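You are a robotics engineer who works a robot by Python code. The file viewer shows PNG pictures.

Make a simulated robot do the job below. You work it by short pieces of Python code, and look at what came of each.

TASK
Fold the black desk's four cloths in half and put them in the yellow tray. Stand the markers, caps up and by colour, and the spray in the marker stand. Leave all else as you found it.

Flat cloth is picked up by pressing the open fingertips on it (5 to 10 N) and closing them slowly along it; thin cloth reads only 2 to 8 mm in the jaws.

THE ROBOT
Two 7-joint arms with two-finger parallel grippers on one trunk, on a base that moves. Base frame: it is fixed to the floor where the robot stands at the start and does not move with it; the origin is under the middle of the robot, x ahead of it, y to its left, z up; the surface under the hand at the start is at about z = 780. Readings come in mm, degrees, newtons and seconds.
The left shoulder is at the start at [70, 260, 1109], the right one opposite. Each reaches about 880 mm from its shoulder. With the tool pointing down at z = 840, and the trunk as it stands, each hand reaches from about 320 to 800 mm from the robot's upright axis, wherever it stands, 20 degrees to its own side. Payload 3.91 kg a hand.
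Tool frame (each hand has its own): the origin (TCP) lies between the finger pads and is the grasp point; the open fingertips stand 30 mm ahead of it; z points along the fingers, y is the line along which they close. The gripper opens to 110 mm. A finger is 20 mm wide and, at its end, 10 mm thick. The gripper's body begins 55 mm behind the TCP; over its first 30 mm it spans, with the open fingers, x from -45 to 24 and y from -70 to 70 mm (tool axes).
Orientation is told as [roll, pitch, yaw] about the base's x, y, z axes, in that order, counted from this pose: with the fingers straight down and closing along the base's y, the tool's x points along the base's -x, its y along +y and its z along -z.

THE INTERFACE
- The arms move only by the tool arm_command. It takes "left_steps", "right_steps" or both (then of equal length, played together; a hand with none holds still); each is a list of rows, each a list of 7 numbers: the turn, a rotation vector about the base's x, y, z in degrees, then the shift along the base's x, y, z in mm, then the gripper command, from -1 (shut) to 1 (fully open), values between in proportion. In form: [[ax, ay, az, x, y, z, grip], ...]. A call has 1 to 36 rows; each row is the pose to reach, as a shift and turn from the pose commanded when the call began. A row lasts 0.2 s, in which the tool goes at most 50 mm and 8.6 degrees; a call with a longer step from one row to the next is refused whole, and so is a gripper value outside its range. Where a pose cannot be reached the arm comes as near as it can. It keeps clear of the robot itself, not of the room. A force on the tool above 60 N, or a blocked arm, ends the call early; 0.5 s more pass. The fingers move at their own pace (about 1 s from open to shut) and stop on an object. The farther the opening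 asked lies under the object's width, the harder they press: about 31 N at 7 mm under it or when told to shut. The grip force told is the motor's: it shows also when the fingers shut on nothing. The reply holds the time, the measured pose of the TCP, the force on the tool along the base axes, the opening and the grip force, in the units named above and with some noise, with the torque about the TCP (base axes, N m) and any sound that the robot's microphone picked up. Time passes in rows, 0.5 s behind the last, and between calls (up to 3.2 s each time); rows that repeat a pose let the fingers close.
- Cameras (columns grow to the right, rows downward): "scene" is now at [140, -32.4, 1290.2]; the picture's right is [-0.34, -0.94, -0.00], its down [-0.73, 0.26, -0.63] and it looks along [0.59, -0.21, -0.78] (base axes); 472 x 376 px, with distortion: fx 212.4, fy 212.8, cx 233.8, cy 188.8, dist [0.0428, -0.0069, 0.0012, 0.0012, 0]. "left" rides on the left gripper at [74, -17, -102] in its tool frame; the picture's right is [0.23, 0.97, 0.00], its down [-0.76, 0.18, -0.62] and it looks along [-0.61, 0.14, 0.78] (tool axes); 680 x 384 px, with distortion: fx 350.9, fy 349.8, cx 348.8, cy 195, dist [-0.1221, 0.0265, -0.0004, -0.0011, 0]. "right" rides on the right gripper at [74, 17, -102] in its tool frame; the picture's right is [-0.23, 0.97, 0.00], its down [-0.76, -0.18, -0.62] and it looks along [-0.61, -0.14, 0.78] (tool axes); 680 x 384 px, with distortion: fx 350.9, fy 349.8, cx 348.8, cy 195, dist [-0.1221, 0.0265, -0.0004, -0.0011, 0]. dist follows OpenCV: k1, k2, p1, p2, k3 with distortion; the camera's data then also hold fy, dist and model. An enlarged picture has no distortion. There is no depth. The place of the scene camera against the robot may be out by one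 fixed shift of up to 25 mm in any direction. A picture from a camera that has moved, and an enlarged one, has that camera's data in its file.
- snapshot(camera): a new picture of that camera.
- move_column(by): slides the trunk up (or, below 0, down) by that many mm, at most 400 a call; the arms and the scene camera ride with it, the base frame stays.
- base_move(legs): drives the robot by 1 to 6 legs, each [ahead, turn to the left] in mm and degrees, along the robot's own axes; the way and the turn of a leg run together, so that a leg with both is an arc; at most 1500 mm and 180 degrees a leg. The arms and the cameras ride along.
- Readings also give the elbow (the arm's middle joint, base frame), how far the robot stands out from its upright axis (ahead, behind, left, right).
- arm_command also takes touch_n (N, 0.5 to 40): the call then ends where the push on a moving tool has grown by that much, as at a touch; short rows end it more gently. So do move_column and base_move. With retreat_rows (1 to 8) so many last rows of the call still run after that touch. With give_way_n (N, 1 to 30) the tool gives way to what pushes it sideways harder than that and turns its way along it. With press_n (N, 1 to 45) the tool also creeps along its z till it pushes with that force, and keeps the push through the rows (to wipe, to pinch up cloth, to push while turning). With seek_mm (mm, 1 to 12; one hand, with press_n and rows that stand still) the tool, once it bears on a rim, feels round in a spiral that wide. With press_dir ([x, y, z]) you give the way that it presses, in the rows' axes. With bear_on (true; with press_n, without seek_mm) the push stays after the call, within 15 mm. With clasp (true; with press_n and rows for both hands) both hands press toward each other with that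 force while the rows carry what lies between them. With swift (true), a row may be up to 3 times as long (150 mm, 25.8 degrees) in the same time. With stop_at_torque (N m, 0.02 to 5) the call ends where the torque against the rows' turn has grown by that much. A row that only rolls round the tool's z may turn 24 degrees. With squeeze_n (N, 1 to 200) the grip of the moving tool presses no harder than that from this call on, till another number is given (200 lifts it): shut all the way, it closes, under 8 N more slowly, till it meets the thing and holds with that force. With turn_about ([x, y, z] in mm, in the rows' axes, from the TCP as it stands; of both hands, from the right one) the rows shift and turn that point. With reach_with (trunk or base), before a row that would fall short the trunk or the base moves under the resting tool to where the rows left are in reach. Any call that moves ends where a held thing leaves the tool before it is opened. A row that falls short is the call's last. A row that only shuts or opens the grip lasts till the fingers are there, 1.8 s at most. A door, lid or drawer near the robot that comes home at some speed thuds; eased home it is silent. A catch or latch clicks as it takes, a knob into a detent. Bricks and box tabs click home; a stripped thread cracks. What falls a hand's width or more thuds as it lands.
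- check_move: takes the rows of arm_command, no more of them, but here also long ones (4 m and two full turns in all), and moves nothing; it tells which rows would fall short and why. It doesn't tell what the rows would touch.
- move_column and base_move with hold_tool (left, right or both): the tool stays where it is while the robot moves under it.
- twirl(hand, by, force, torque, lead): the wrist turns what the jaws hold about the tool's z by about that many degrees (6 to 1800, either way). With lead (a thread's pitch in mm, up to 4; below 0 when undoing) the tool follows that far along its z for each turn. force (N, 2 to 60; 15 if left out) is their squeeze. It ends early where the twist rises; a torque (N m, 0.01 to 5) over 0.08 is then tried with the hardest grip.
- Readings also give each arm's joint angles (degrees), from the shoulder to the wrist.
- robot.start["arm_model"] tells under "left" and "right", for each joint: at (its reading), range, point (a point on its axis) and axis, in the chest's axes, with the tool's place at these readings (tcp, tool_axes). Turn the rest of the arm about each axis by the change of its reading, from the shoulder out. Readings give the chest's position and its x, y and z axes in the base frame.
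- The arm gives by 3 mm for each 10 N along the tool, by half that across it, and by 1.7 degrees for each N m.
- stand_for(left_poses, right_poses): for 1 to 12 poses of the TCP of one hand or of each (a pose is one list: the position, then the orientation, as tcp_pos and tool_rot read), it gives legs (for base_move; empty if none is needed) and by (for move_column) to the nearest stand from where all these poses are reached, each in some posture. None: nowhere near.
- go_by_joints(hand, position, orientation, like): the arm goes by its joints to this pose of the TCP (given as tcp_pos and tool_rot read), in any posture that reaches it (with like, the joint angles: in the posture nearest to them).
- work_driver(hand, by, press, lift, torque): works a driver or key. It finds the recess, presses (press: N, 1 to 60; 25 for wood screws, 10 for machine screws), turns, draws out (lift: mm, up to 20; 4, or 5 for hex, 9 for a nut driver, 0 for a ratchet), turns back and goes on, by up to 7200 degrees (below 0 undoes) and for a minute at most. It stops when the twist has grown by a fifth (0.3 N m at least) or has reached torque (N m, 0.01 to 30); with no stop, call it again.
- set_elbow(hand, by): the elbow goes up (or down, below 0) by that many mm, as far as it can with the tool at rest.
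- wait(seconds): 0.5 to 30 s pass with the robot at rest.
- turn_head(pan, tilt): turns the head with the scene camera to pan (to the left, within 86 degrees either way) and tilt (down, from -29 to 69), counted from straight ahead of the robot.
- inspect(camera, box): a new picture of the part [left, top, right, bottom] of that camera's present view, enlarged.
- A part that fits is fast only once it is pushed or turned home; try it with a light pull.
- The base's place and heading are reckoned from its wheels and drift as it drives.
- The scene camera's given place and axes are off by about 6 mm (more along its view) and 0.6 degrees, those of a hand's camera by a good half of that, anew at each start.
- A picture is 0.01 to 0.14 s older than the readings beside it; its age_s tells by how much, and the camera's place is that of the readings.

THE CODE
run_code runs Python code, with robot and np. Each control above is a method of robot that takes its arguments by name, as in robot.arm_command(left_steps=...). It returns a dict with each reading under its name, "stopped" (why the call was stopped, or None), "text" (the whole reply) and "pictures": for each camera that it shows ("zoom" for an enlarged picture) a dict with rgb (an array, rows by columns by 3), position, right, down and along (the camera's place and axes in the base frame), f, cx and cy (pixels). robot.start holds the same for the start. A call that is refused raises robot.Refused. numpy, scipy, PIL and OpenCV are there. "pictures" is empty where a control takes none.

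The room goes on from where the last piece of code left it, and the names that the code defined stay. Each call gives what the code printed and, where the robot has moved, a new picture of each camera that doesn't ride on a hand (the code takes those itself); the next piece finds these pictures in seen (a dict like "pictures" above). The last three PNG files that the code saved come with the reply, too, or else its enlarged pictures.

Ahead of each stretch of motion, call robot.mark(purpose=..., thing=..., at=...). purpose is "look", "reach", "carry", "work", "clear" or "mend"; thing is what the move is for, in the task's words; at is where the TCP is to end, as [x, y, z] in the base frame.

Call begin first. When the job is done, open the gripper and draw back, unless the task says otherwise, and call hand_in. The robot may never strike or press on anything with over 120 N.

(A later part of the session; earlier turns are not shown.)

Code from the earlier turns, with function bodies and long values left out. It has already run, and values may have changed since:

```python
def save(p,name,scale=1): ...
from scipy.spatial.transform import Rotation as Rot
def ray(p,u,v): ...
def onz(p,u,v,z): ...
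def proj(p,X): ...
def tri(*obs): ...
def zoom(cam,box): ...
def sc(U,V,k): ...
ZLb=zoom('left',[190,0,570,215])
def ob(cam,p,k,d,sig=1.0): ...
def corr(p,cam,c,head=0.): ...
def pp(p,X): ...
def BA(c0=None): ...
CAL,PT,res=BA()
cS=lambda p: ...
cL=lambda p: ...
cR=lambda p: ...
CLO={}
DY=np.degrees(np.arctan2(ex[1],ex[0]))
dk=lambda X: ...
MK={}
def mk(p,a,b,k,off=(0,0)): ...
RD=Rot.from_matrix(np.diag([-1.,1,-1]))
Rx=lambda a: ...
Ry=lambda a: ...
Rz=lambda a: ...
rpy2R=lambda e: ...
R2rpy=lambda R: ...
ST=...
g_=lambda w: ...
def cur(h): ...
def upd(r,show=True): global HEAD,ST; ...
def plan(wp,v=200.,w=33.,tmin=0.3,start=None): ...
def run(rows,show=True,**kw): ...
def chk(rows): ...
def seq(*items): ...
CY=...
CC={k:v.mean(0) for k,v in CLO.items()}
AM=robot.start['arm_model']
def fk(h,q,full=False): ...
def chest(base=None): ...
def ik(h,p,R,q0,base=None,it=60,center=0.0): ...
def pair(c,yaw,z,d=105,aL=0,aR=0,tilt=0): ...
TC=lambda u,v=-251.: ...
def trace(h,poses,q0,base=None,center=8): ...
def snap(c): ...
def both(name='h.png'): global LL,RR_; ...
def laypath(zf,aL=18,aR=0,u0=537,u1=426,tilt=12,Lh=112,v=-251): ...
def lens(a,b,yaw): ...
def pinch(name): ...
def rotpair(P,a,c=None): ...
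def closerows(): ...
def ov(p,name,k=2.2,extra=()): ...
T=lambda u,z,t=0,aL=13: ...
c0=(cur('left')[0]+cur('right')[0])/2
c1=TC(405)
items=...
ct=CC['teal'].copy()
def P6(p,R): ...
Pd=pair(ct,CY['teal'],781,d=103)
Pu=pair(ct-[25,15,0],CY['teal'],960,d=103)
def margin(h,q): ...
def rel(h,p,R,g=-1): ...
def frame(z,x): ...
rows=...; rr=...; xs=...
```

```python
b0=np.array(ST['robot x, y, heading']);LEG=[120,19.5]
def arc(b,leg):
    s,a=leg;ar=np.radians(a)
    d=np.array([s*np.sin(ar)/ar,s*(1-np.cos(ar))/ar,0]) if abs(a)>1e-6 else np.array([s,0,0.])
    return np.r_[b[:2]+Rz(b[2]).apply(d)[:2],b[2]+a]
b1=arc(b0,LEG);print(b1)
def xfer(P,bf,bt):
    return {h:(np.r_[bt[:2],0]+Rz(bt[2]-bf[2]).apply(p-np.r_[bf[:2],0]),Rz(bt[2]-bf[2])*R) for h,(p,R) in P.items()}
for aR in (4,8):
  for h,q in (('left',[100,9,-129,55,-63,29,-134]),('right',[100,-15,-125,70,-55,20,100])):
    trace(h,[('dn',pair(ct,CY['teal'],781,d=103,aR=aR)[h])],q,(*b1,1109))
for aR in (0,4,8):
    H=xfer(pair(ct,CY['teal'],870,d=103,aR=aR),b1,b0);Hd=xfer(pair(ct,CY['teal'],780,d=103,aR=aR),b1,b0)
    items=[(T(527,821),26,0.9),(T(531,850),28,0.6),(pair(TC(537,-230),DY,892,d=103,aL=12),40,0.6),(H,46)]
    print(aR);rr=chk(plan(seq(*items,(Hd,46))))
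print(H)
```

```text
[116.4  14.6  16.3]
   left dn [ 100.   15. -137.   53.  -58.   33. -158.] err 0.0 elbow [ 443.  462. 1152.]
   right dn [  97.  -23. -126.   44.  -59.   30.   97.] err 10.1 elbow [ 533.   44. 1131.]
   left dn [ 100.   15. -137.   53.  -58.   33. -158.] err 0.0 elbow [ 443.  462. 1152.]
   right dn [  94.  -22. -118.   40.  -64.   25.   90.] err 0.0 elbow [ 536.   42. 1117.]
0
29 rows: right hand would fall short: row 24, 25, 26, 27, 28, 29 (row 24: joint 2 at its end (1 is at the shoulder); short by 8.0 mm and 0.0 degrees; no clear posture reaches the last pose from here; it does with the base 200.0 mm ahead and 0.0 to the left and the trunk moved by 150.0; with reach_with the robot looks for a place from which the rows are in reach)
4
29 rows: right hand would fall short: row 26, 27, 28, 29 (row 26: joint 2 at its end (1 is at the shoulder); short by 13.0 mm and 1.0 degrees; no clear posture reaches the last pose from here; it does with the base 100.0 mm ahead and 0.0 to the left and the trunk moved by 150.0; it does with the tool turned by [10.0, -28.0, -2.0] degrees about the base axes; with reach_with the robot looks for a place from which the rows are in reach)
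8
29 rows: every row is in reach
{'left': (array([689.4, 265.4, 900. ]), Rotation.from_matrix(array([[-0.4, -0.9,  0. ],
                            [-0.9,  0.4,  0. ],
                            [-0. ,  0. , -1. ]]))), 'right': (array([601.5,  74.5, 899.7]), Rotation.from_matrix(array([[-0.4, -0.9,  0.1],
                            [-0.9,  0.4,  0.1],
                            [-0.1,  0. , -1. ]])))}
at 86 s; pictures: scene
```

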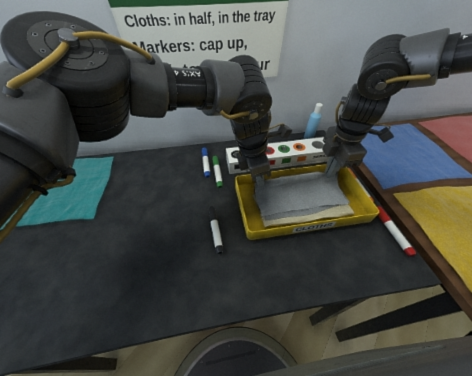

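```python
good=None
for LEG,aR in (([125,24],0),([130,25],0),([125,24],4),([120,22],6)):
    b1=arc(b0,LEG)
    H=xfer(pair(ct,CY['teal'],870,d=103,aR=aR),b1,b0);Hd=xfer(pair(ct+[4,4,0],CY['teal'],778,d=103,aR=aR),b1,b0)
    items=[(T(527,821),26,0.9),(T(531,850),28,0.6),(pair(TC(537,-230),DY,892,d=103,aL=12),40,0.6),(H,46)]
    print(LEG,aR,b1);rr=chk(plan(seq(*items,(Hd,46))))
    if 'every row' in rr['text']: good=True;break
if good:
    robot.mark(purpose='clear',thing='grey cloth',at=H['left'][0].round().tolist())
    run(plan(seq(*items)))
    c=zoom('scene',[215,140,385,255]);save(c,'c.png',2.2)
```

```text
[125, 24] 0 [120.4  20.   20.8]
27 rows: every row is in reach
t 92.0 stopped: None
  left [702.3, 207.5, 899.6] [0.2, 0.0, 60.9] F [0.3, -0.1, 0.1] w 46.7 0.1 q [109.9, 6.4, -146.7, 53.0, -53.6, 47.1, -153.6]
  right [601.8, 27.3, 900.4] [0.2, -0.3, 60.9] F [0.0, -0.1, 0.0] w 46.5 0.0 q [106.1, -21.7, -124.3, 43.6, -71.1, 39.4, 93.2]
   ["left joints allow a turn about the tool's z of: [20.0, -350.0]", "right joints allow a turn about the tool's z of: [90.0, -90.0]"] chest z 1109.8
at 92 s; pictures: scene, c.png
```

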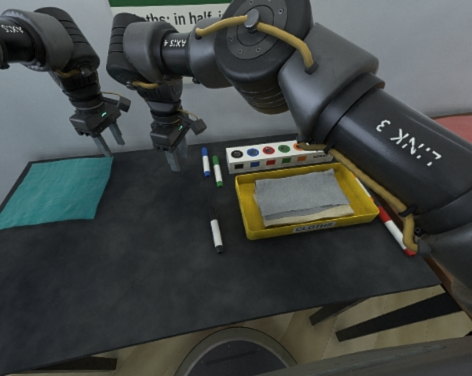

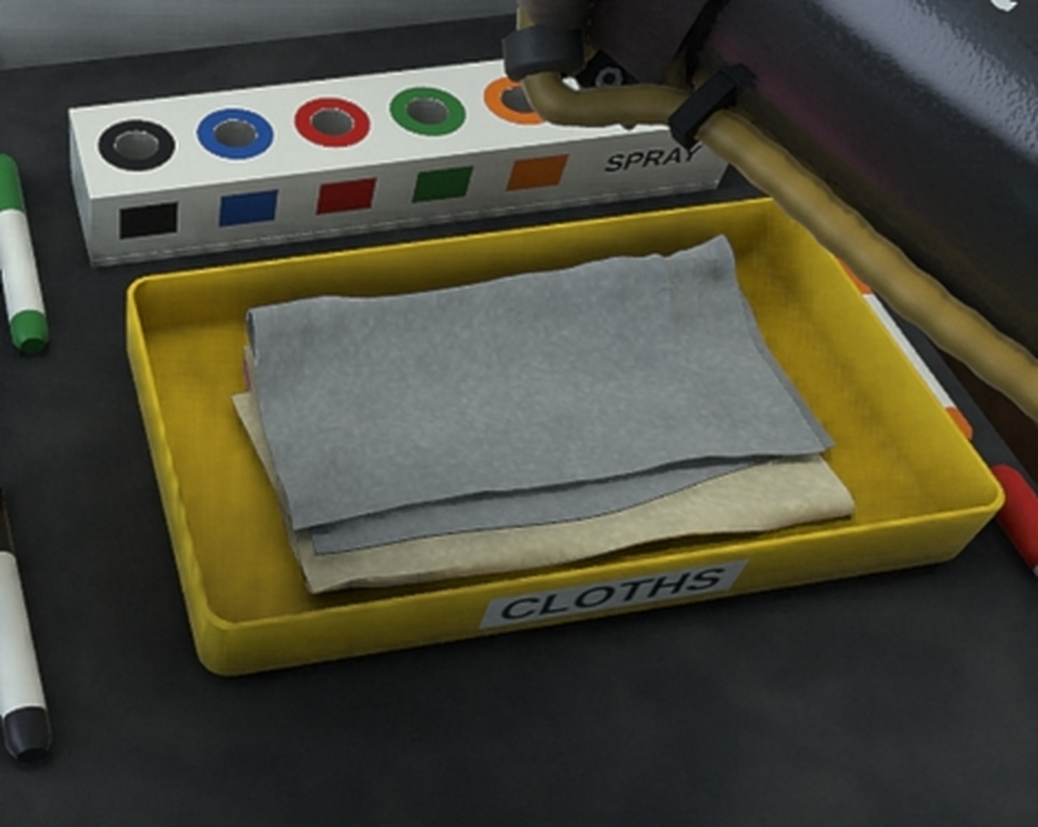

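```python
Cgrey=cS(c)
robot.mark(purpose='reach',thing='teal cloth',at=pair(ct,CY['teal'],870,d=103)['left'][0].round().tolist())
r=upd(robot.base_move(legs=[LEG]));print(r['robot x, y, heading'],r['chest position'])
both()
```

```text
t 93.7 stopped: None
  left [674.8, 495.8, 900.9] [0.1, -0.1, 85.2] F [0.1, 0.0, 0.1] w 46.7 0.1 q [110.0, 6.4, -146.7, 53.1, -53.5, 47.0, -153.5]
  right [657.7, 290.0, 901.2] [0.0, -0.2, 85.1] F [-0.3, -0.1, 0.0] w 46.5 0.1 q [106.1, -22.0, -124.6, 43.3, -71.3, 39.5, 93.2]
   [] chest z 1109.9
[121.1, 22.2, 21.2] [120.1, 17.4, 1109.9]
at 94 s; pictures: scene, h.png
```

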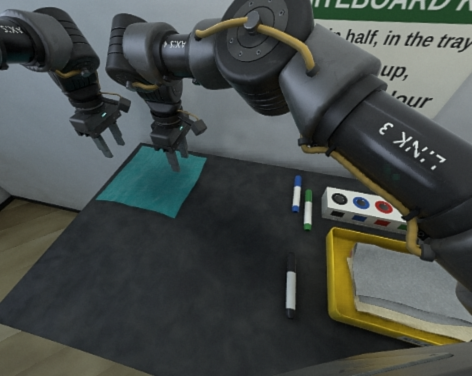

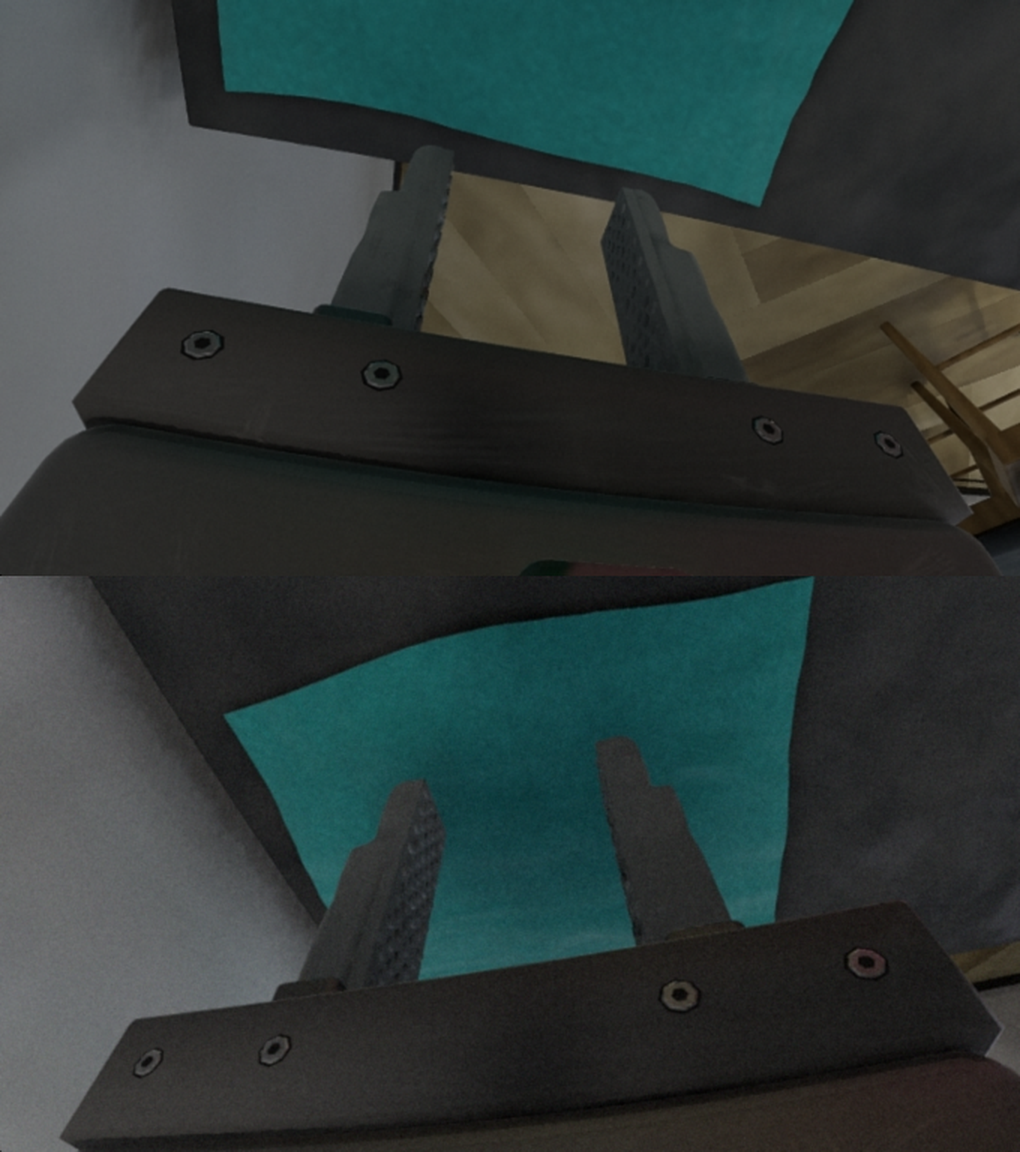

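```python
lens([(225,90),(760,206)],[(224,715),(815,574)],CY['teal'])
print(CLO['teal'])
print('skirting foot',dk(onz(cL(LL),*sc(402,170,1.5),0)),'top',[dk(onz(cL(LL),*sc(394,170,1.5),z)) for z in (60,80,100)],'desk corner',dk(onz(cL(LL),*sc(190,125,1.5),780)))
```

```text
left far 128.2 near 122.0 [array([804.5, 506.8, 784. ]), array([555.3, 529. , 784. ])]
right far 129.3 near 122.8 [array([784.7, 258.6, 784. ]), array([533.4, 280.1, 784. ])]
[[807.6 502.5 783. ]
 [786.1 257.2 783. ]
 [534.3 280.6 783. ]
 [554.9 528.4 783. ]]
skirting foot [798.4 991.9   0. ] top [array([805.5, 963.8,  60. ]), array([802.4, 953.4,  80. ]), array([799.3, 942.9, 100. ])] desk corner [788.1 582.  780. ]
at 94 s; pictures: none, as the robot has not moved
```

```python
ct=np.array([671.5,393.4,783]);CY['teal']=-4.9
P=pair(ct,CY['teal'],787.5,d=103)
rows=plan(seq((P,46,1.2)));rr=chk(rows)
if 'every row' in rr['text']:
    robot.mark(purpose='reach',thing='teal cloth',at=P['left'][0].round().tolist())
    run(rows)
    pinch('teal cloth')
```

```text
6 rows: every row is in reach
t 95.6 stopped: None
  left [680.6, 497.0, 816.0] [0.2, 0.0, 85.3] F [0.3, 0.2, 0.1] w 46.7 0.0 q [100.7, 5.5, -147.2, 48.3, -48.5, 43.0, -151.8]
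  right [663.0, 291.8, 816.8] [0.1, -0.1, 85.1] F [0.0, -0.1, 0.1] w 46.5 0.0 q [96.3, -23.2, -128.2, 38.5, -66.6, 34.9, 93.0]
   ["left joints allow a turn about the tool's z of: [20.0, -360.0]", "right joints allow a turn about the tool's z of: [80.0, -280.0]"] chest z 1109.8
t 96.7 stopped: None
  left [679.9, 496.9, 811.4] [-0.1, -0.2, 85.3] F [-0.3, 0.6, 7.5] w 44.4 2.6 q [100.1, 5.5, -147.3, 48.1, -48.1, 42.5, -151.6]
  right [663.4, 291.9, 811.8] [-0.1, -0.3, 85.2] F [0.7, 0.8, 8.4] w 46.5 0.1 q [95.5, -23.7, -129.2, 37.1, -66.0, 35.3, 92.7]
   ["left joints allow a turn about the tool's z of: [20.0, -360.0]", "right joints allow a turn about the tool's z of: [70.0, -280.0]"] chest z 1109.9
t 97.7 stopped: stopped in row 1 (left hand): the held thing left the tool; the commanded pose is now the measured one
  left [680.3, 497.1, 811.7] [-0.1, 0.2, 85.3] F [-0.5, -0.2, 2.5] w 37.5 0.3 q [100.3, 5.7, -147.1, 48.2, -47.9, 42.7, -151.7]
  right [661.7, 292.3, 811.9] [-0.1, -0.1, 85.2] F [-0.9, -0.3, 2.5] w 36.6 0.7 q [95.6, -23.7, -128.7, 37.7, -66.4, 34.8, 92.9]
   ["left joints allow a turn about the tool's z of: [20.0, -360.0]", "right joints allow a turn about the tool's z of: [70.0, -280.0]", 'stopped in row 1 (left hand): the held thing left the tool; the commanded pose is now the measured one'] chest z 1109.6
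at 98 s; pictures: scene, h.png
```

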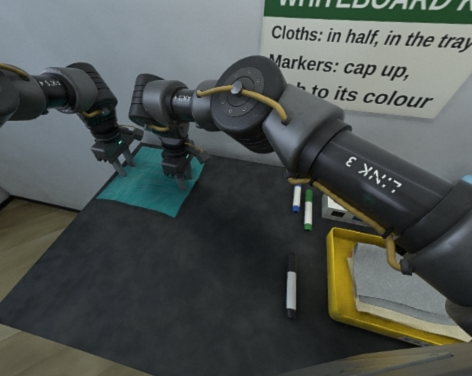

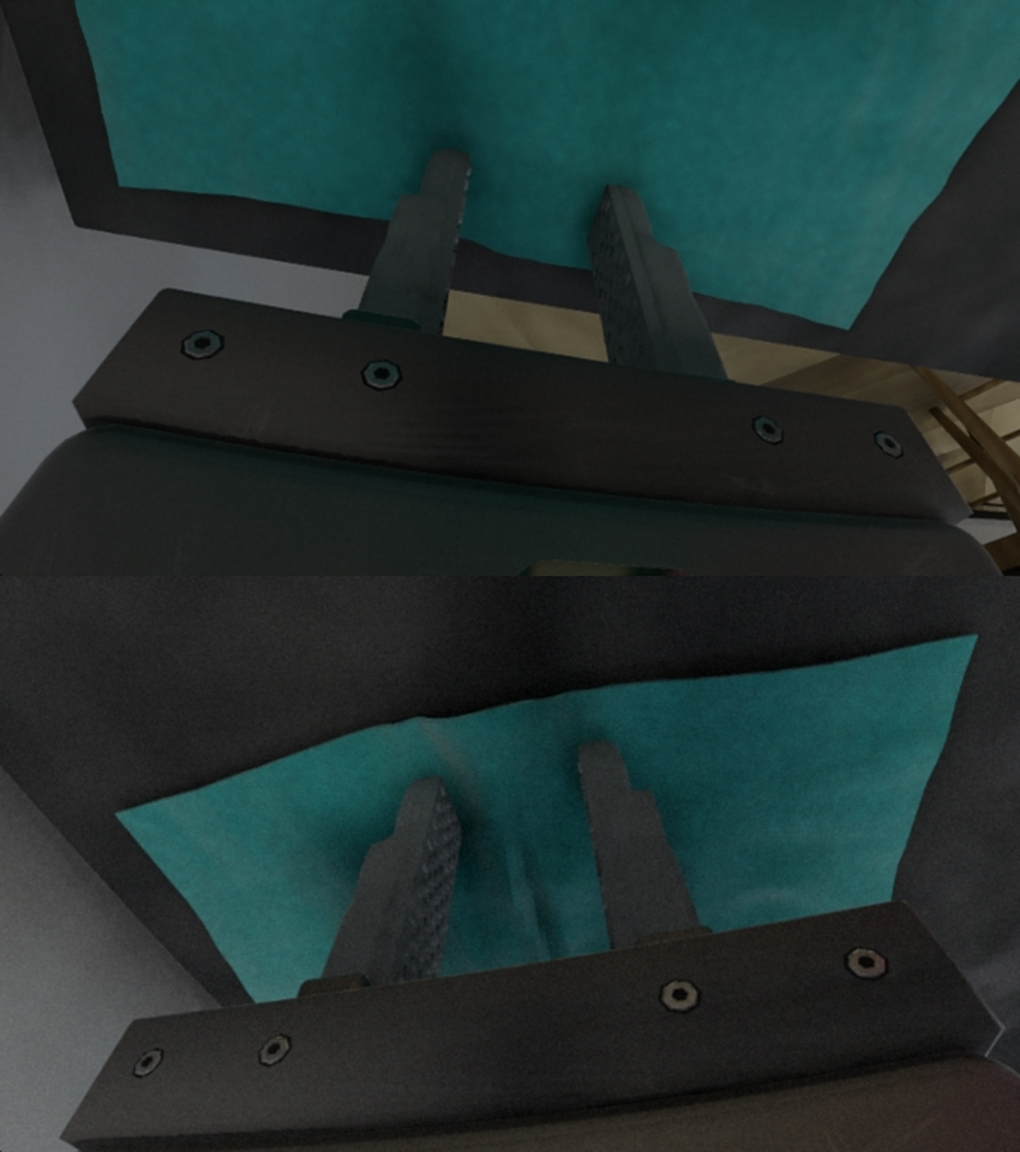

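```python
r=run({h+'_steps':[[0,0,0,0,0,-1,g_(w)] for w in (37,37,37,30,23,16,0,0)] for h in ('left','right')},press_n=7);both()
```

```text
t 98.7 stopped: None
  left [680.4, 497.2, 811.5] [-0.2, 0.0, 85.4] F [-0.5, 0.2, 6.0] w 35.4 1.7 q [100.2, 5.6, -147.2, 48.1, -48.0, 42.5, -151.5]
  right [662.6, 292.3, 811.9] [-0.1, 0.0, 85.2] F [-0.5, -0.1, 1.9] w 36.8 0.4 q [95.5, -23.9, -129.3, 37.0, -66.3, 35.4, 92.7]
   ['right hand out of reach, approached as far as the arm can: row 1 (row 1: joint 2 at its end (1 is at the shoulder); short by 1.0 mm and 0.0 degrees)', "left joints allow a turn about the tool's z of: [20.0, -360.0]", "right joints allow a turn about the tool's z of: [70.0, -280.0]"] chest z 1109.8
at 99 s; pictures: scene, h.png
```

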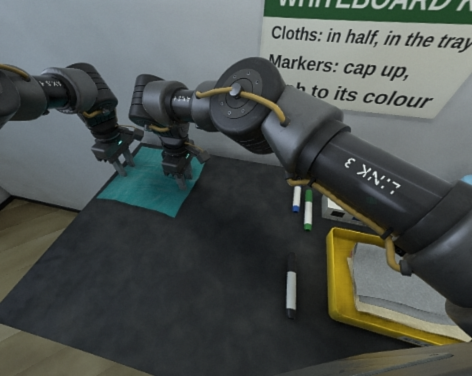

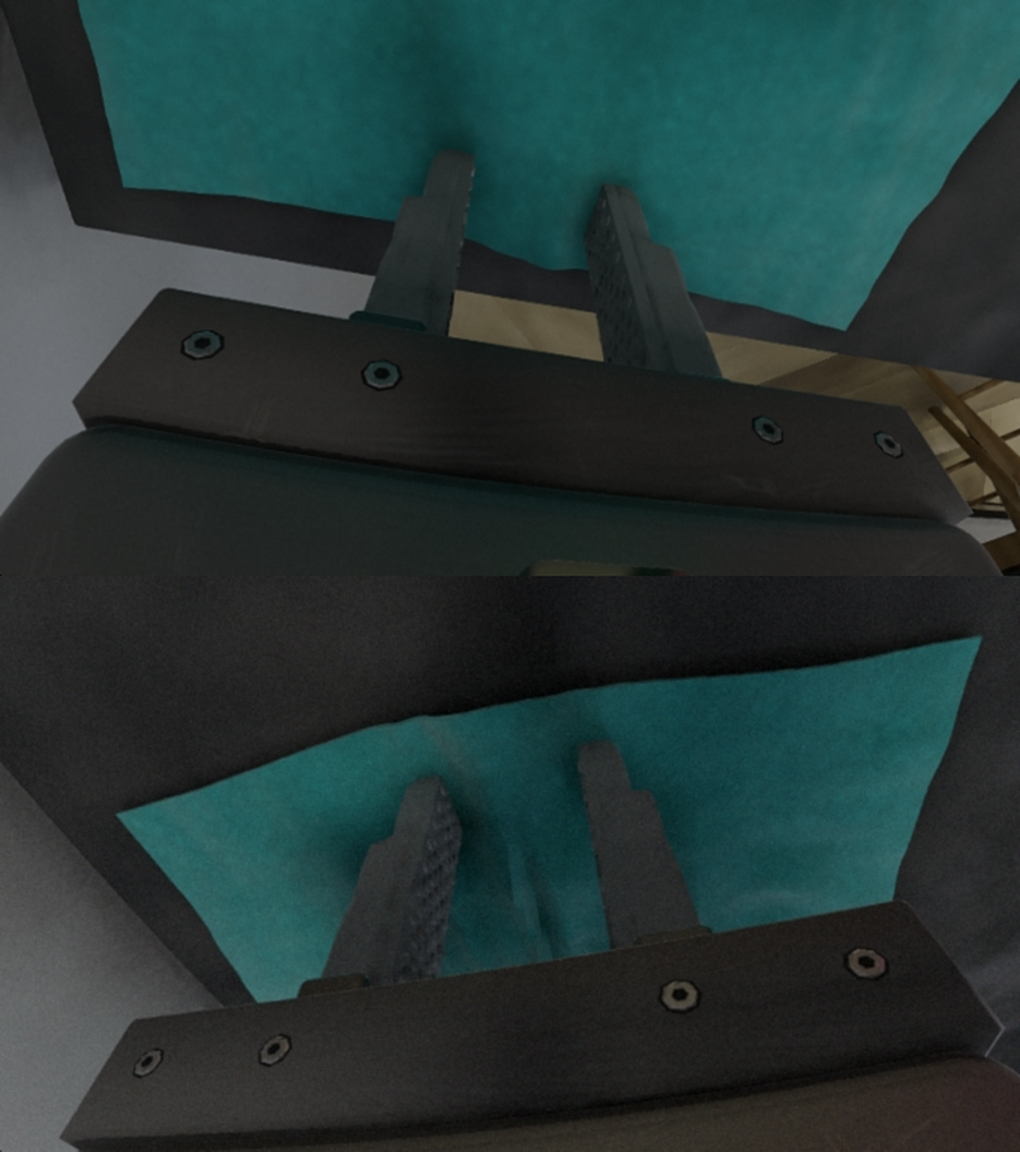

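```python
ax=Rz(CY['teal']).apply([1,0,0]);ay=Rz(CY['teal']).apply([0,1,0])
def lr(f,w): return [*(ax*5*f).round(2).tolist(),*(-ay*2.6*f+[0,0,-0.5*f]).round(2).tolist(),g_(w)]
rows={'left_steps':[[0,0,0,0,0,0,g_(37)]]*4,'right_steps':[lr(f,37) for f in (0.35,0.75,1,1)]}
rr=chk({'right_steps':[lr(1,37),[*lr(1,37)[:5],-6,g_(37)]]})
if 'every row' in rr['text']:
    r=run(rows,press_n=7)
    if min(ST['left_wrist_force'][2],ST['right_wrist_force'][2])>4:
        r=run({h+'_steps':[[0,0,0,0,0,0,g_(w)] for w in (30,23,16,0,0)] for h in ('left','right')},press_n=7)
    both()
```

```text
2 rows: every row is in reach
t 99.0 stopped: None
  left [680.6, 497.2, 811.5] [-0.1, 0.0, 85.4] F [-2.4, -0.5, 7.2] w 35.4 1.7 q [100.1, 5.5, -147.3, 47.8, -48.0, 42.8, -151.6]
  right [662.4, 292.2, 812.0] [-0.1, 0.0, 85.2] F [-0.1, 0.1, 0.7] w 36.6 0.3 q [95.5, -23.9, -129.3, 37.0, -66.3, 35.4, 92.7]
   ['right hand out of reach, approached as far as the arm can: row 1 (row 1: joint 2 at its end (1 is at the shoulder); short by 1.0 mm and 2.0 degrees)', "left joints allow a turn about the tool's z of: [20.0, -360.0]", "right joints allow a turn about the tool's z of: [70.0, -280.0]"] chest z 1109.8
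at 99 s; pictures: scene, h.png
```

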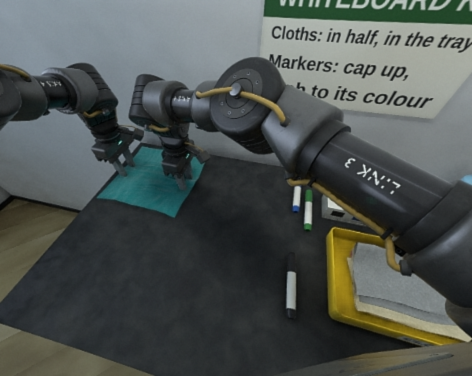

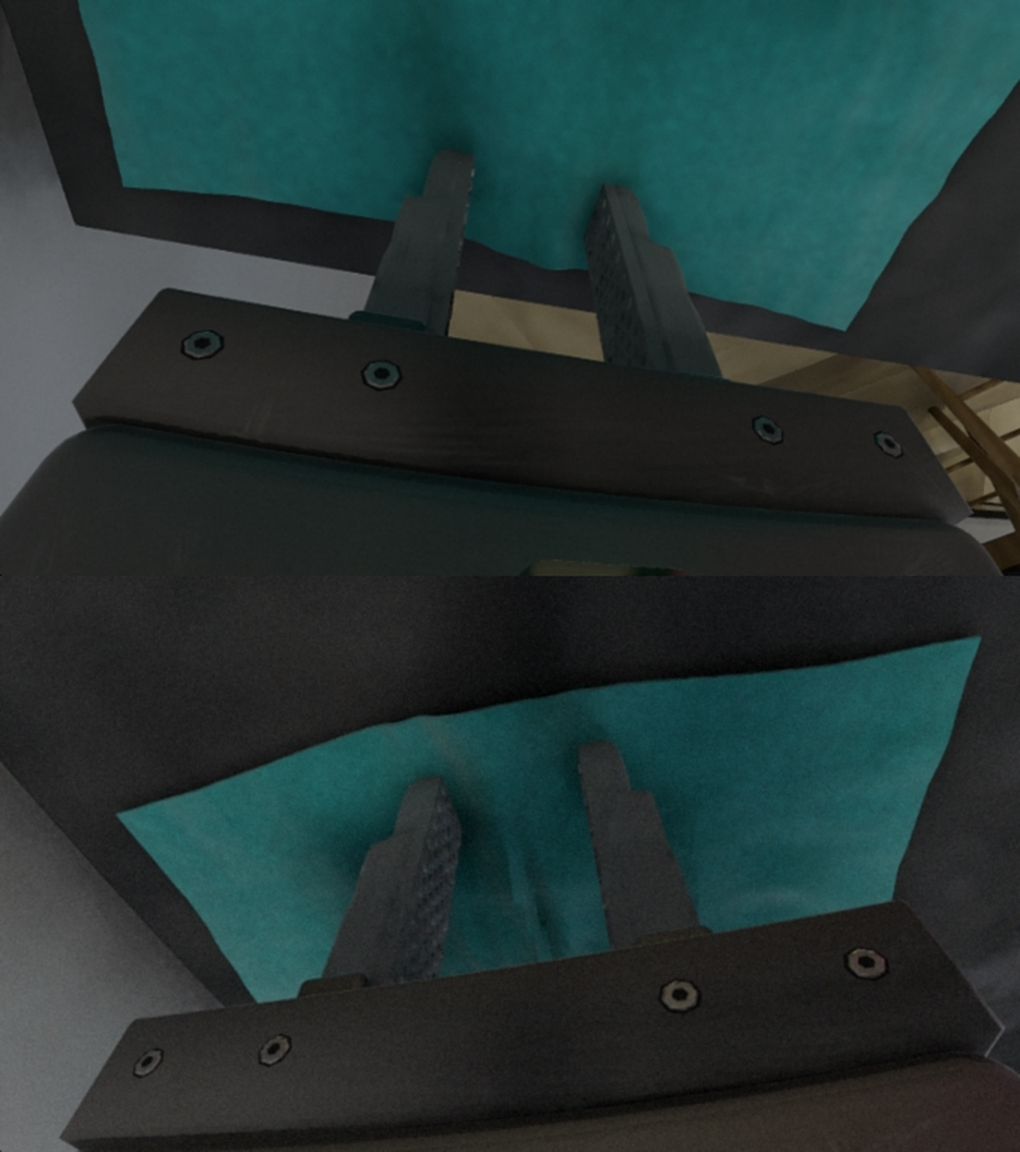

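```python
def lr(f,w): return [*(ax*6*f).round(2).tolist(),*(-ay*3.1*f+[0,0,0.8*f]).round(2).tolist(),g_(w)]
robot.mark(purpose='mend',thing='teal cloth',at=[662,289,812])
r=run({'right_steps':[lr(f,37) for f in (0.4,0.8,1)]})
if ST['right_joint angles'][1]>-22.5:
    robot.mark(purpose='work',thing='teal cloth',at=[680,497,812])
    r=run({'left_steps':[[0,0,0,0,0,0,g_(37)]]*3,'right_steps':[[0,0,0,0,0,-1,g_(37)]]*3},press_n=7)
    if min(ST['left_wrist_force'][2],ST['right_wrist_force'][2])>4:
        r=run({h+'_steps':[[0,0,0,0,0,0,g_(w)] for w in (30,23,16,0,0)] for h in ('left','right')},press_n=7)
both()
```

```text
t 99.9 stopped: None
  left [680.8, 497.1, 811.5] [-0.1, -0.1, 85.5] F [-2.6, 0.8, 7.5] w 35.2 1.5 q [100.0, 5.5, -147.4, 47.7, -48.0, 42.8, -151.6]
  right [662.0, 289.3, 812.6] [0.0, -5.8, 85.1] F [-0.6, -0.7, 2.2] w 36.6 0.3 q [96.1, -15.2, -118.3, 50.5, -63.6, 22.7, 96.7]
   ["right joints allow a turn about the tool's z of: [90.0, -290.0]"] chest z 1109.8
t 101.2 stopped: None
  left [680.4, 497.2, 811.5] [-0.3, 0.1, 85.5] F [-1.7, 0.1, 7.5] w 35.4 2.1 q [100.1, 5.7, -147.1, 48.0, -47.8, 42.6, -151.5]
  right [662.0, 289.2, 812.4] [0.0, -5.8, 85.1] F [-0.5, -0.4, 5.6] w 36.6 0.1 q [96.0, -15.1, -118.3, 50.6, -63.5, 22.7, 96.7]
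   ["left joints allow a turn about the tool's z of: [20.0, -360.0]", "right joints allow a turn about the tool's z of: [90.0, -290.0]"] chest z 1109.8
t 108.8 stopped: None
  left [682.4, 496.7, 812.5] [-0.5, 0.1, 85.2] F [2.0, -1.0, 8.3] w 3.0 31.1 q [100.1, 5.5, -147.3, 47.6, -47.6, 42.9, -151.6]
  right [661.8, 290.0, 812.5] [0.0, -6.2, 85.1] F [-1.2, -0.4, 6.0] w 7.8 5.8 q [95.9, -14.9, -117.7, 50.8, -63.5, 22.0, 96.7]
   ["left joints allow a turn about the tool's z of: [20.0, -360.0]", "right joints allow a turn about the tool's z of: [90.0, -290.0]"] chest z 1109.8
at 109 s; pictures: scene, h.png
```

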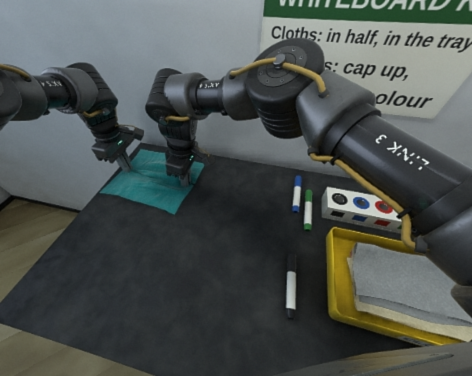

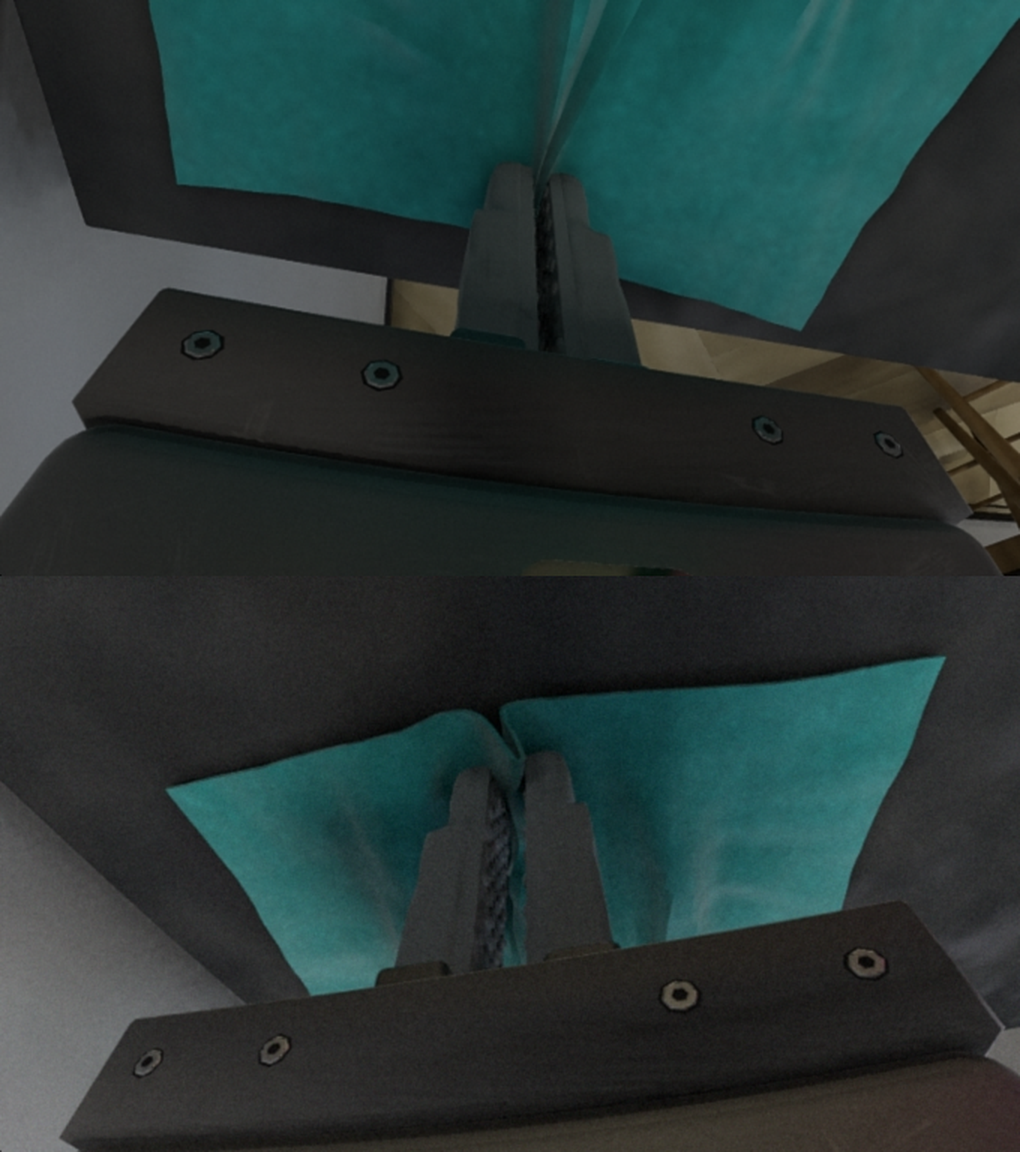

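```python
lens([(176,183),(801,330)],[(166,790),(945,656)],CY['teal'])
P=pair(ct+np.array([-70,-50,0]),CY['teal']+8,975,d=103,aR=3)
rows=plan(seq((pair(ct,CY['teal'],805,d=103,aR=6),0,0.9),(pair(ct+[-8,-4,0],CY['teal'],895,d=103,aR=6),0,0.9),(P,0,1.0)));rr=chk(rows)
if 'every row' in rr['text']:
    robot.mark(purpose='work',thing='teal cloth',at=P['left'][0].round().tolist())
    run(rows);both()
```

```text
left far 103.4 near 104.4 [array([787.1, 504. , 784. ]), array([580.9, 531.8, 784. ])]
right far 96.7 near 115.7 [array([756.1, 257.6, 784. ]), array([545.4, 285.8, 784. ])]
14 rows: every row is in reach
t 112.1 stopped: None
  left [595.0, 447.1, 1000.1] [0.4, -0.1, 93.0] F [0.2, -0.2, -0.2] w 3.0 31.2 q [125.4, 17.5, -130.3, 82.1, -67.2, 37.1, -138.1]
  right [607.5, 238.9, 1001.8] [0.0, -2.4, 93.2] F [-0.1, 0.3, -0.2] w 2.3 31.1 q [120.9, -6.6, -110.8, 76.9, -70.4, 34.8, 102.5]
   ["left joints allow a turn about the tool's z of: [40.0, -310.0]", "right joints allow a turn about the tool's z of: [70.0, -200.0]"] chest z 1109.7
at 113 s; pictures: scene, h.png
```

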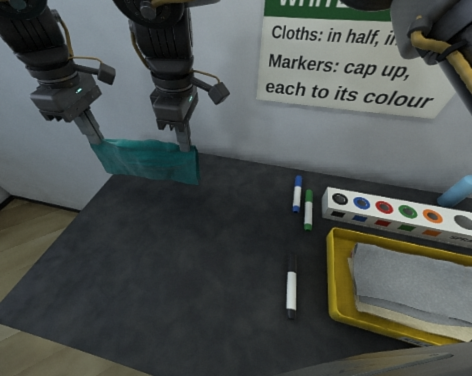

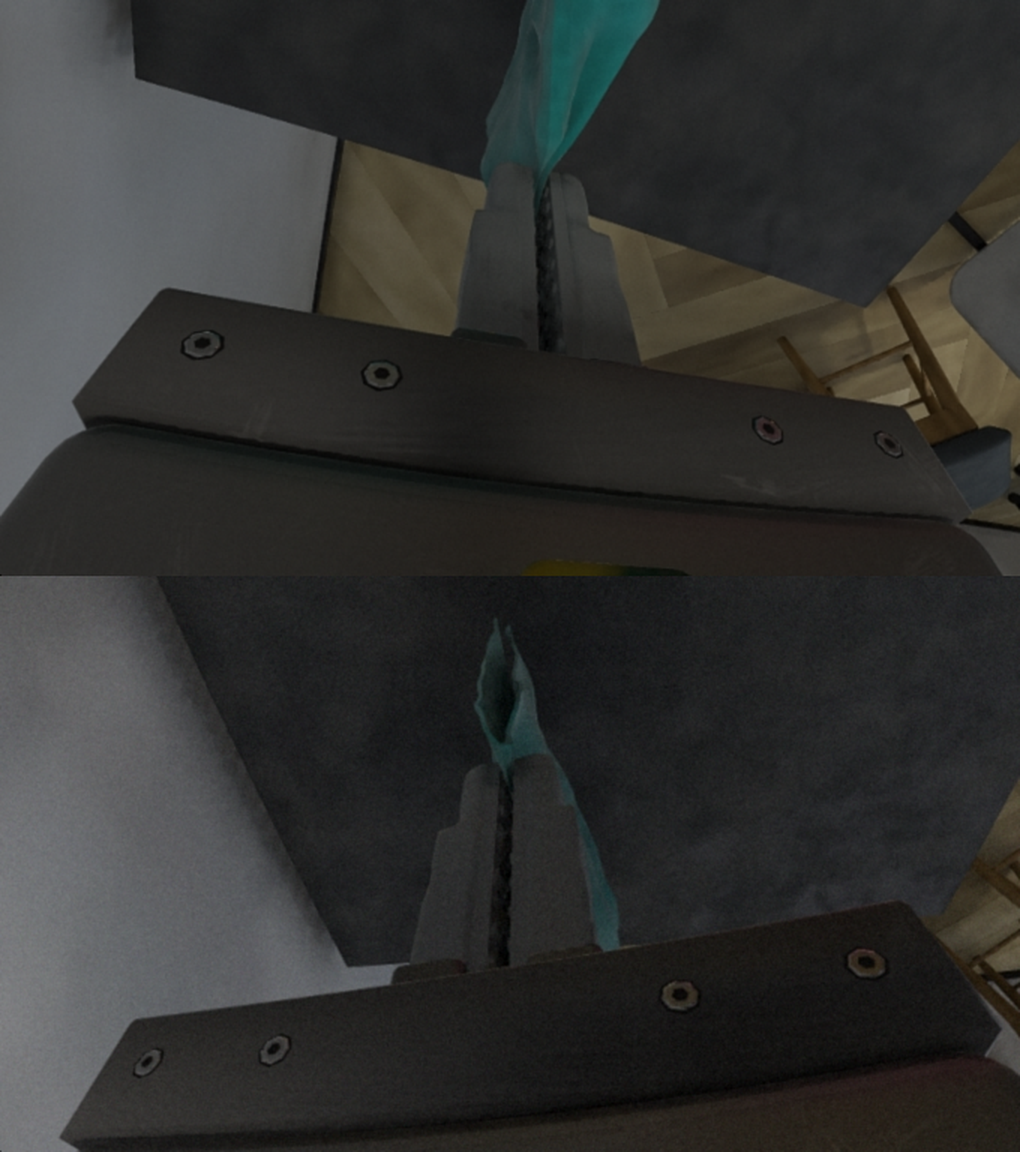

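```python
# finger profile from the left camera's first picture
p=cL(ZLb);tp=np.array(robot.start['left_tcp_pos']);Rt=rpy2R(robot.start['left_tool_rot'])
for q in [(1003,517),(1048,523),(1075,545),(1140,645),(1187,664),(1255,768),(942,632)]:
    o,r_=ray(p,*sc(*q,2));o=Rt.inv().apply(o-tp);r_=Rt.inv().apply(r_)
    print(q,[ (o+r_*(x-o[0])/r_[0]).round(1) for x in ((10,7) if q[0]>950 else (-10,-8))])
HOLE=dict(black='hK',blue='hB',red='hR',green='hG',orange='hO')
def mgrasp(k,s,lam,gam=0,delta=3,mk=None):
    A,B=MK[k] if mk is None else mk;a=(B-A)/np.linalg.norm(B-A);yaw=np.degrees(np.arctan2(a[1],a[0]))
    R=Rz(yaw)*Rx(gam)*Ry(lam)*RD;G=A+a*s
    return G-R.apply([0,0,30-delta]),R
def mins(xy,s,lam,az,ztail,delta=3):
    R=Rz(az)*Ry(lam-90)*RD;G=np.r_[xy[:2],ztail+s]
    return G-R.apply([0,0,30-delta]),R
SEED={'left':[[100,9,-129,55,-63,29,-134],[110,30,-126,100,-60,10,-160],[60,30,-60,90,-30,-40,-100],[90,20,-90,90,0,-60,-90]],
      'right':[[110,45,-127,100,-65,10,140],[100,-10,-125,70,-55,20,150],[60,30,-60,90,-30,-40,100],[90,20,-90,90,0,-60,90]]}
def best(h,pose,base):
    b=None
    for s_ in SEED[h]:
        q,e,el=ik(h,*pose,s_,base,center=10,it=60);m=margin(h,q).min()-e
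        if b is None or m>b[0]: b=(m,q,el)
    return b
TASK=[('green pick','left',mgrasp('green',90,20)),('green pick','right',mgrasp('green',90,20)),('blue pick','left',mgrasp('blue',88,8)),('black pick','left',mgrasp('black',95,35)),
('red pick','right',mgrasp('red',95,35)),('orange pick','right',mgrasp('orange',112,28,7)),
('green in','left',mins(PT['hG'],90,20,-60,800)),('green in','right',mins(PT['hG'],90,20,0,800)),('blue in','left',mins(PT['hB'],88,8,-70,800)),('black in','left',mins(PT['hK'],95,35,-35,790)),
('red in','right',mins(PT['hR'],95,35,5,790)),('orange in','right',mins(PT['hO'],112,28,0,790)),('spray','right',(np.array([709,-447,870.]),Rz(8)*Ry(-50)*RD)),
('lay0','left',T(535,935,aL=5)['left']),('lay1','left',T(418,815,aL=5)['left']),('lay1','right',T(418,815)['right'])]
for base in [(121,22,-22,1109),(60,10,-10,1109),(0,0,-4,1109)]:
    print(base)
    for nm,h,pose in TASK:
        m,q,el=best(h,pose,base);print('   ',nm,h,round(m),q.round(0),el.round(0))
```

```text
(1003, 517) [array([10. , 55.5, 29.7]), array([ 7. , 59.2, 36.3])]
(1048, 523) [array([10. , 62.5, 30.8]), array([ 7. , 66.5, 37.4])]
(1075, 545) [array([10. , 64.6, 26. ]), array([ 7. , 68.7, 32.3])]
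(1140, 645) [array([10. , 64.2,  3.6]), array([ 7. , 68.3,  8.8])]
(1187, 664) [array([10. , 69.3,  1.4]), array([ 7. , 73.6,  6.6])]
(1255, 768) [array([ 10. ,  68.5, -16.6]), array([  7. ,  72.8, -12.3])]
(942, 632) [array([-10. ,  56.4,  31.1]), array([-8. , 54.6, 27.8])]
(121, 22, -22, 1109)
    green pick left 1 [ 108.    4. -139.   81.  -41.   44. -171.] [ 627.  105. 1202.]
    green pick right -40 [  92.  -23. -109.   40.  -84.   29.  135.] [ 466. -209. 1111.]
    blue pick left 0 [ 111.    7. -143.   86.  -40.   32. -172.] [ 628.  126. 1221.]
    black pick left 20 [  95.   18. -113.  114.  -52.   27. -152.] [ 659.  184. 1130.]
    red pick right 4 [ 105.   34. -135.   99.  -80.   31.  127.] [ 314. -544. 1172.]
    orange pick right 0 [  97.    9. -147.   48.  -83.   56.   94.] [ 420. -428. 1129.]
    green in left 21 [ 31.  -2. -42. 107. -13. -60.  29.] [471. 128. 798.]
    green in right 18 [  73.   42. -100.  126.   12.  -63.   78.] [ 270. -565. 1014.]
    blue in left 27 [ 20.  10. -23. 117. -37. -35.  39.] [448. 232. 767.]
    black in left 16 [ 58.  20. -85. 126.  44. -99.  36.] [610. 211. 917.]
    red in right 21 [ 86.  29. -92. 123. -55. -53. 139.] [ 350. -519. 1085.]
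    orange in right 20 [ 61.  44. -62. 124. -47. -54. 107.] [ 240. -569.  982.]
    spray right 52 [ 85.  40. -94.  87. -32. -15.  98.] [ 292. -564. 1077.]
    lay0 left 21 [ 120.   -2. -106.  101.  -63.   23.  -56.] [ 574.   72. 1290.]
    lay1 left 10 [ 105.  -13. -105.  114.  -64.    2.  -36.] [ 566.    0. 1198.]
    lay1 right 12 [ 108.   42. -116.  132.  -71.    1.   70.] [ 272. -568. 1187.]
(60, 10, -10, 1109)
    green pick left -27 [ 104.  -12. -147.   58.  -32.   57. -172.] [ 514.   98. 1172.]
    green pick right -21 [  96.  -23. -147.   34.  -61.   65.  149.] [ 449. -157. 1118.]
    blue pick left -33 [ 107.   -8. -147.   64.  -33.   42. -172.] [ 519.  120. 1192.]
    black pick left 8 [ 104.   -0. -130.   93.  -40.   47. -164.] [ 535.  164. 1183.]
    red pick right 2 [ 106.   45. -135.  100.  -82.   30.  129.] [ 313. -556. 1165.]
    orange pick right 0 [  98.   21. -147.   49.  -83.   55.   96.] [ 418. -437. 1131.]
    green in left 14 [ 41.  -9. -44.  87. -24. -46.  36.] [418. 132. 845.]
    green in right 19 [  74.   50. -102.  125.   15.  -65.   80.] [ 286. -570. 1030.]
    blue in left 26 [ 33.   3. -28.  95. -42. -24.  35.] [398. 218. 804.]
    black in left 17 [ 33.  -6. -36. 109. -13. -85.  29.] [383. 159. 807.]
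    red in right 22 [ 86.  38. -92. 122. -57. -54. 142.] [ 358. -520. 1088.]
    orange in right 20 [ 58.  53. -58. 124. -47. -55. 110.] [ 249. -579.  992.]
    spray right 52 [ 84.  50. -94.  87. -32. -16. 100.] [ 296. -572. 1081.]
    lay0 left 9 [ 118.  -14. -108.   78.  -65.   31.  -78.] [ 471.   80. 1268.]
    lay1 left 6 [ 104.  -17. -105.   99.  -65.    8.  -58.] [ 490.   58. 1186.]
    lay1 right 12 [ 110.   51. -118.  132.  -72.    1.   72.] [ 280. -575. 1182.]
(0, 0, -4, 1109)
    green pick left -67 [ 100.  -16. -147.   45.  -28.   59. -172.] [ 438.  112. 1146.]
    green pick right -49 [  92.  -19. -147.   23.  -67.   68.  142.] [ 413. -149. 1095.]
    blue pick left -72 [ 101.  -14. -147.   47.  -31.   47. -172.] [ 441.  123. 1156.]
    black pick left 1 [ 106.  -13. -146.   74.  -24.   64. -165.] [ 437.  127. 1187.]
    red pick right 1 [ 106.   46. -136.   92.  -83.   33.  125.] [ 306. -541. 1162.]
    orange pick right -13 [  96.   24. -147.   42.  -84.   56.   94.] [ 396. -424. 1120.]
    green in left 9 [ 50. -14. -43.  67. -28. -34.  35.] [370. 122. 892.]
    green in right 25 [  77.   53. -102.  119.    6.  -63.   90.] [ 278. -563. 1046.]
    blue in left 20 [ 42.  -3. -29.  74. -44. -14.  29.] [359. 200. 849.]
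    black in left 11 [ 38. -12. -30.  93. -23. -75.  29.] [328. 143. 837.]
    red in right 29 [ 84.  42. -89. 115. -53. -52. 134.] [ 334. -516. 1078.]
    orange in right 27 [ 56.  55. -55. 117. -44. -54. 106.] [ 239. -573.  991.]
    spray right 52 [ 84.  51. -94.  79. -32. -13.  99.] [ 290. -558. 1081.]
    lay0 left -5 [ 117.  -23. -116.   57.  -63.   41.  -93.] [ 382.   60. 1249.]
    lay1 left 4 [ 102.  -19. -106.   85.  -66.   12.  -74.] [ 417.   78. 1176.]
    lay1 right 11 [ 110.   54. -118.  126.  -73.    2.   69.] [ 267. -569. 1177.]
at 113 s; pictures: none, as the robot has not moved
```

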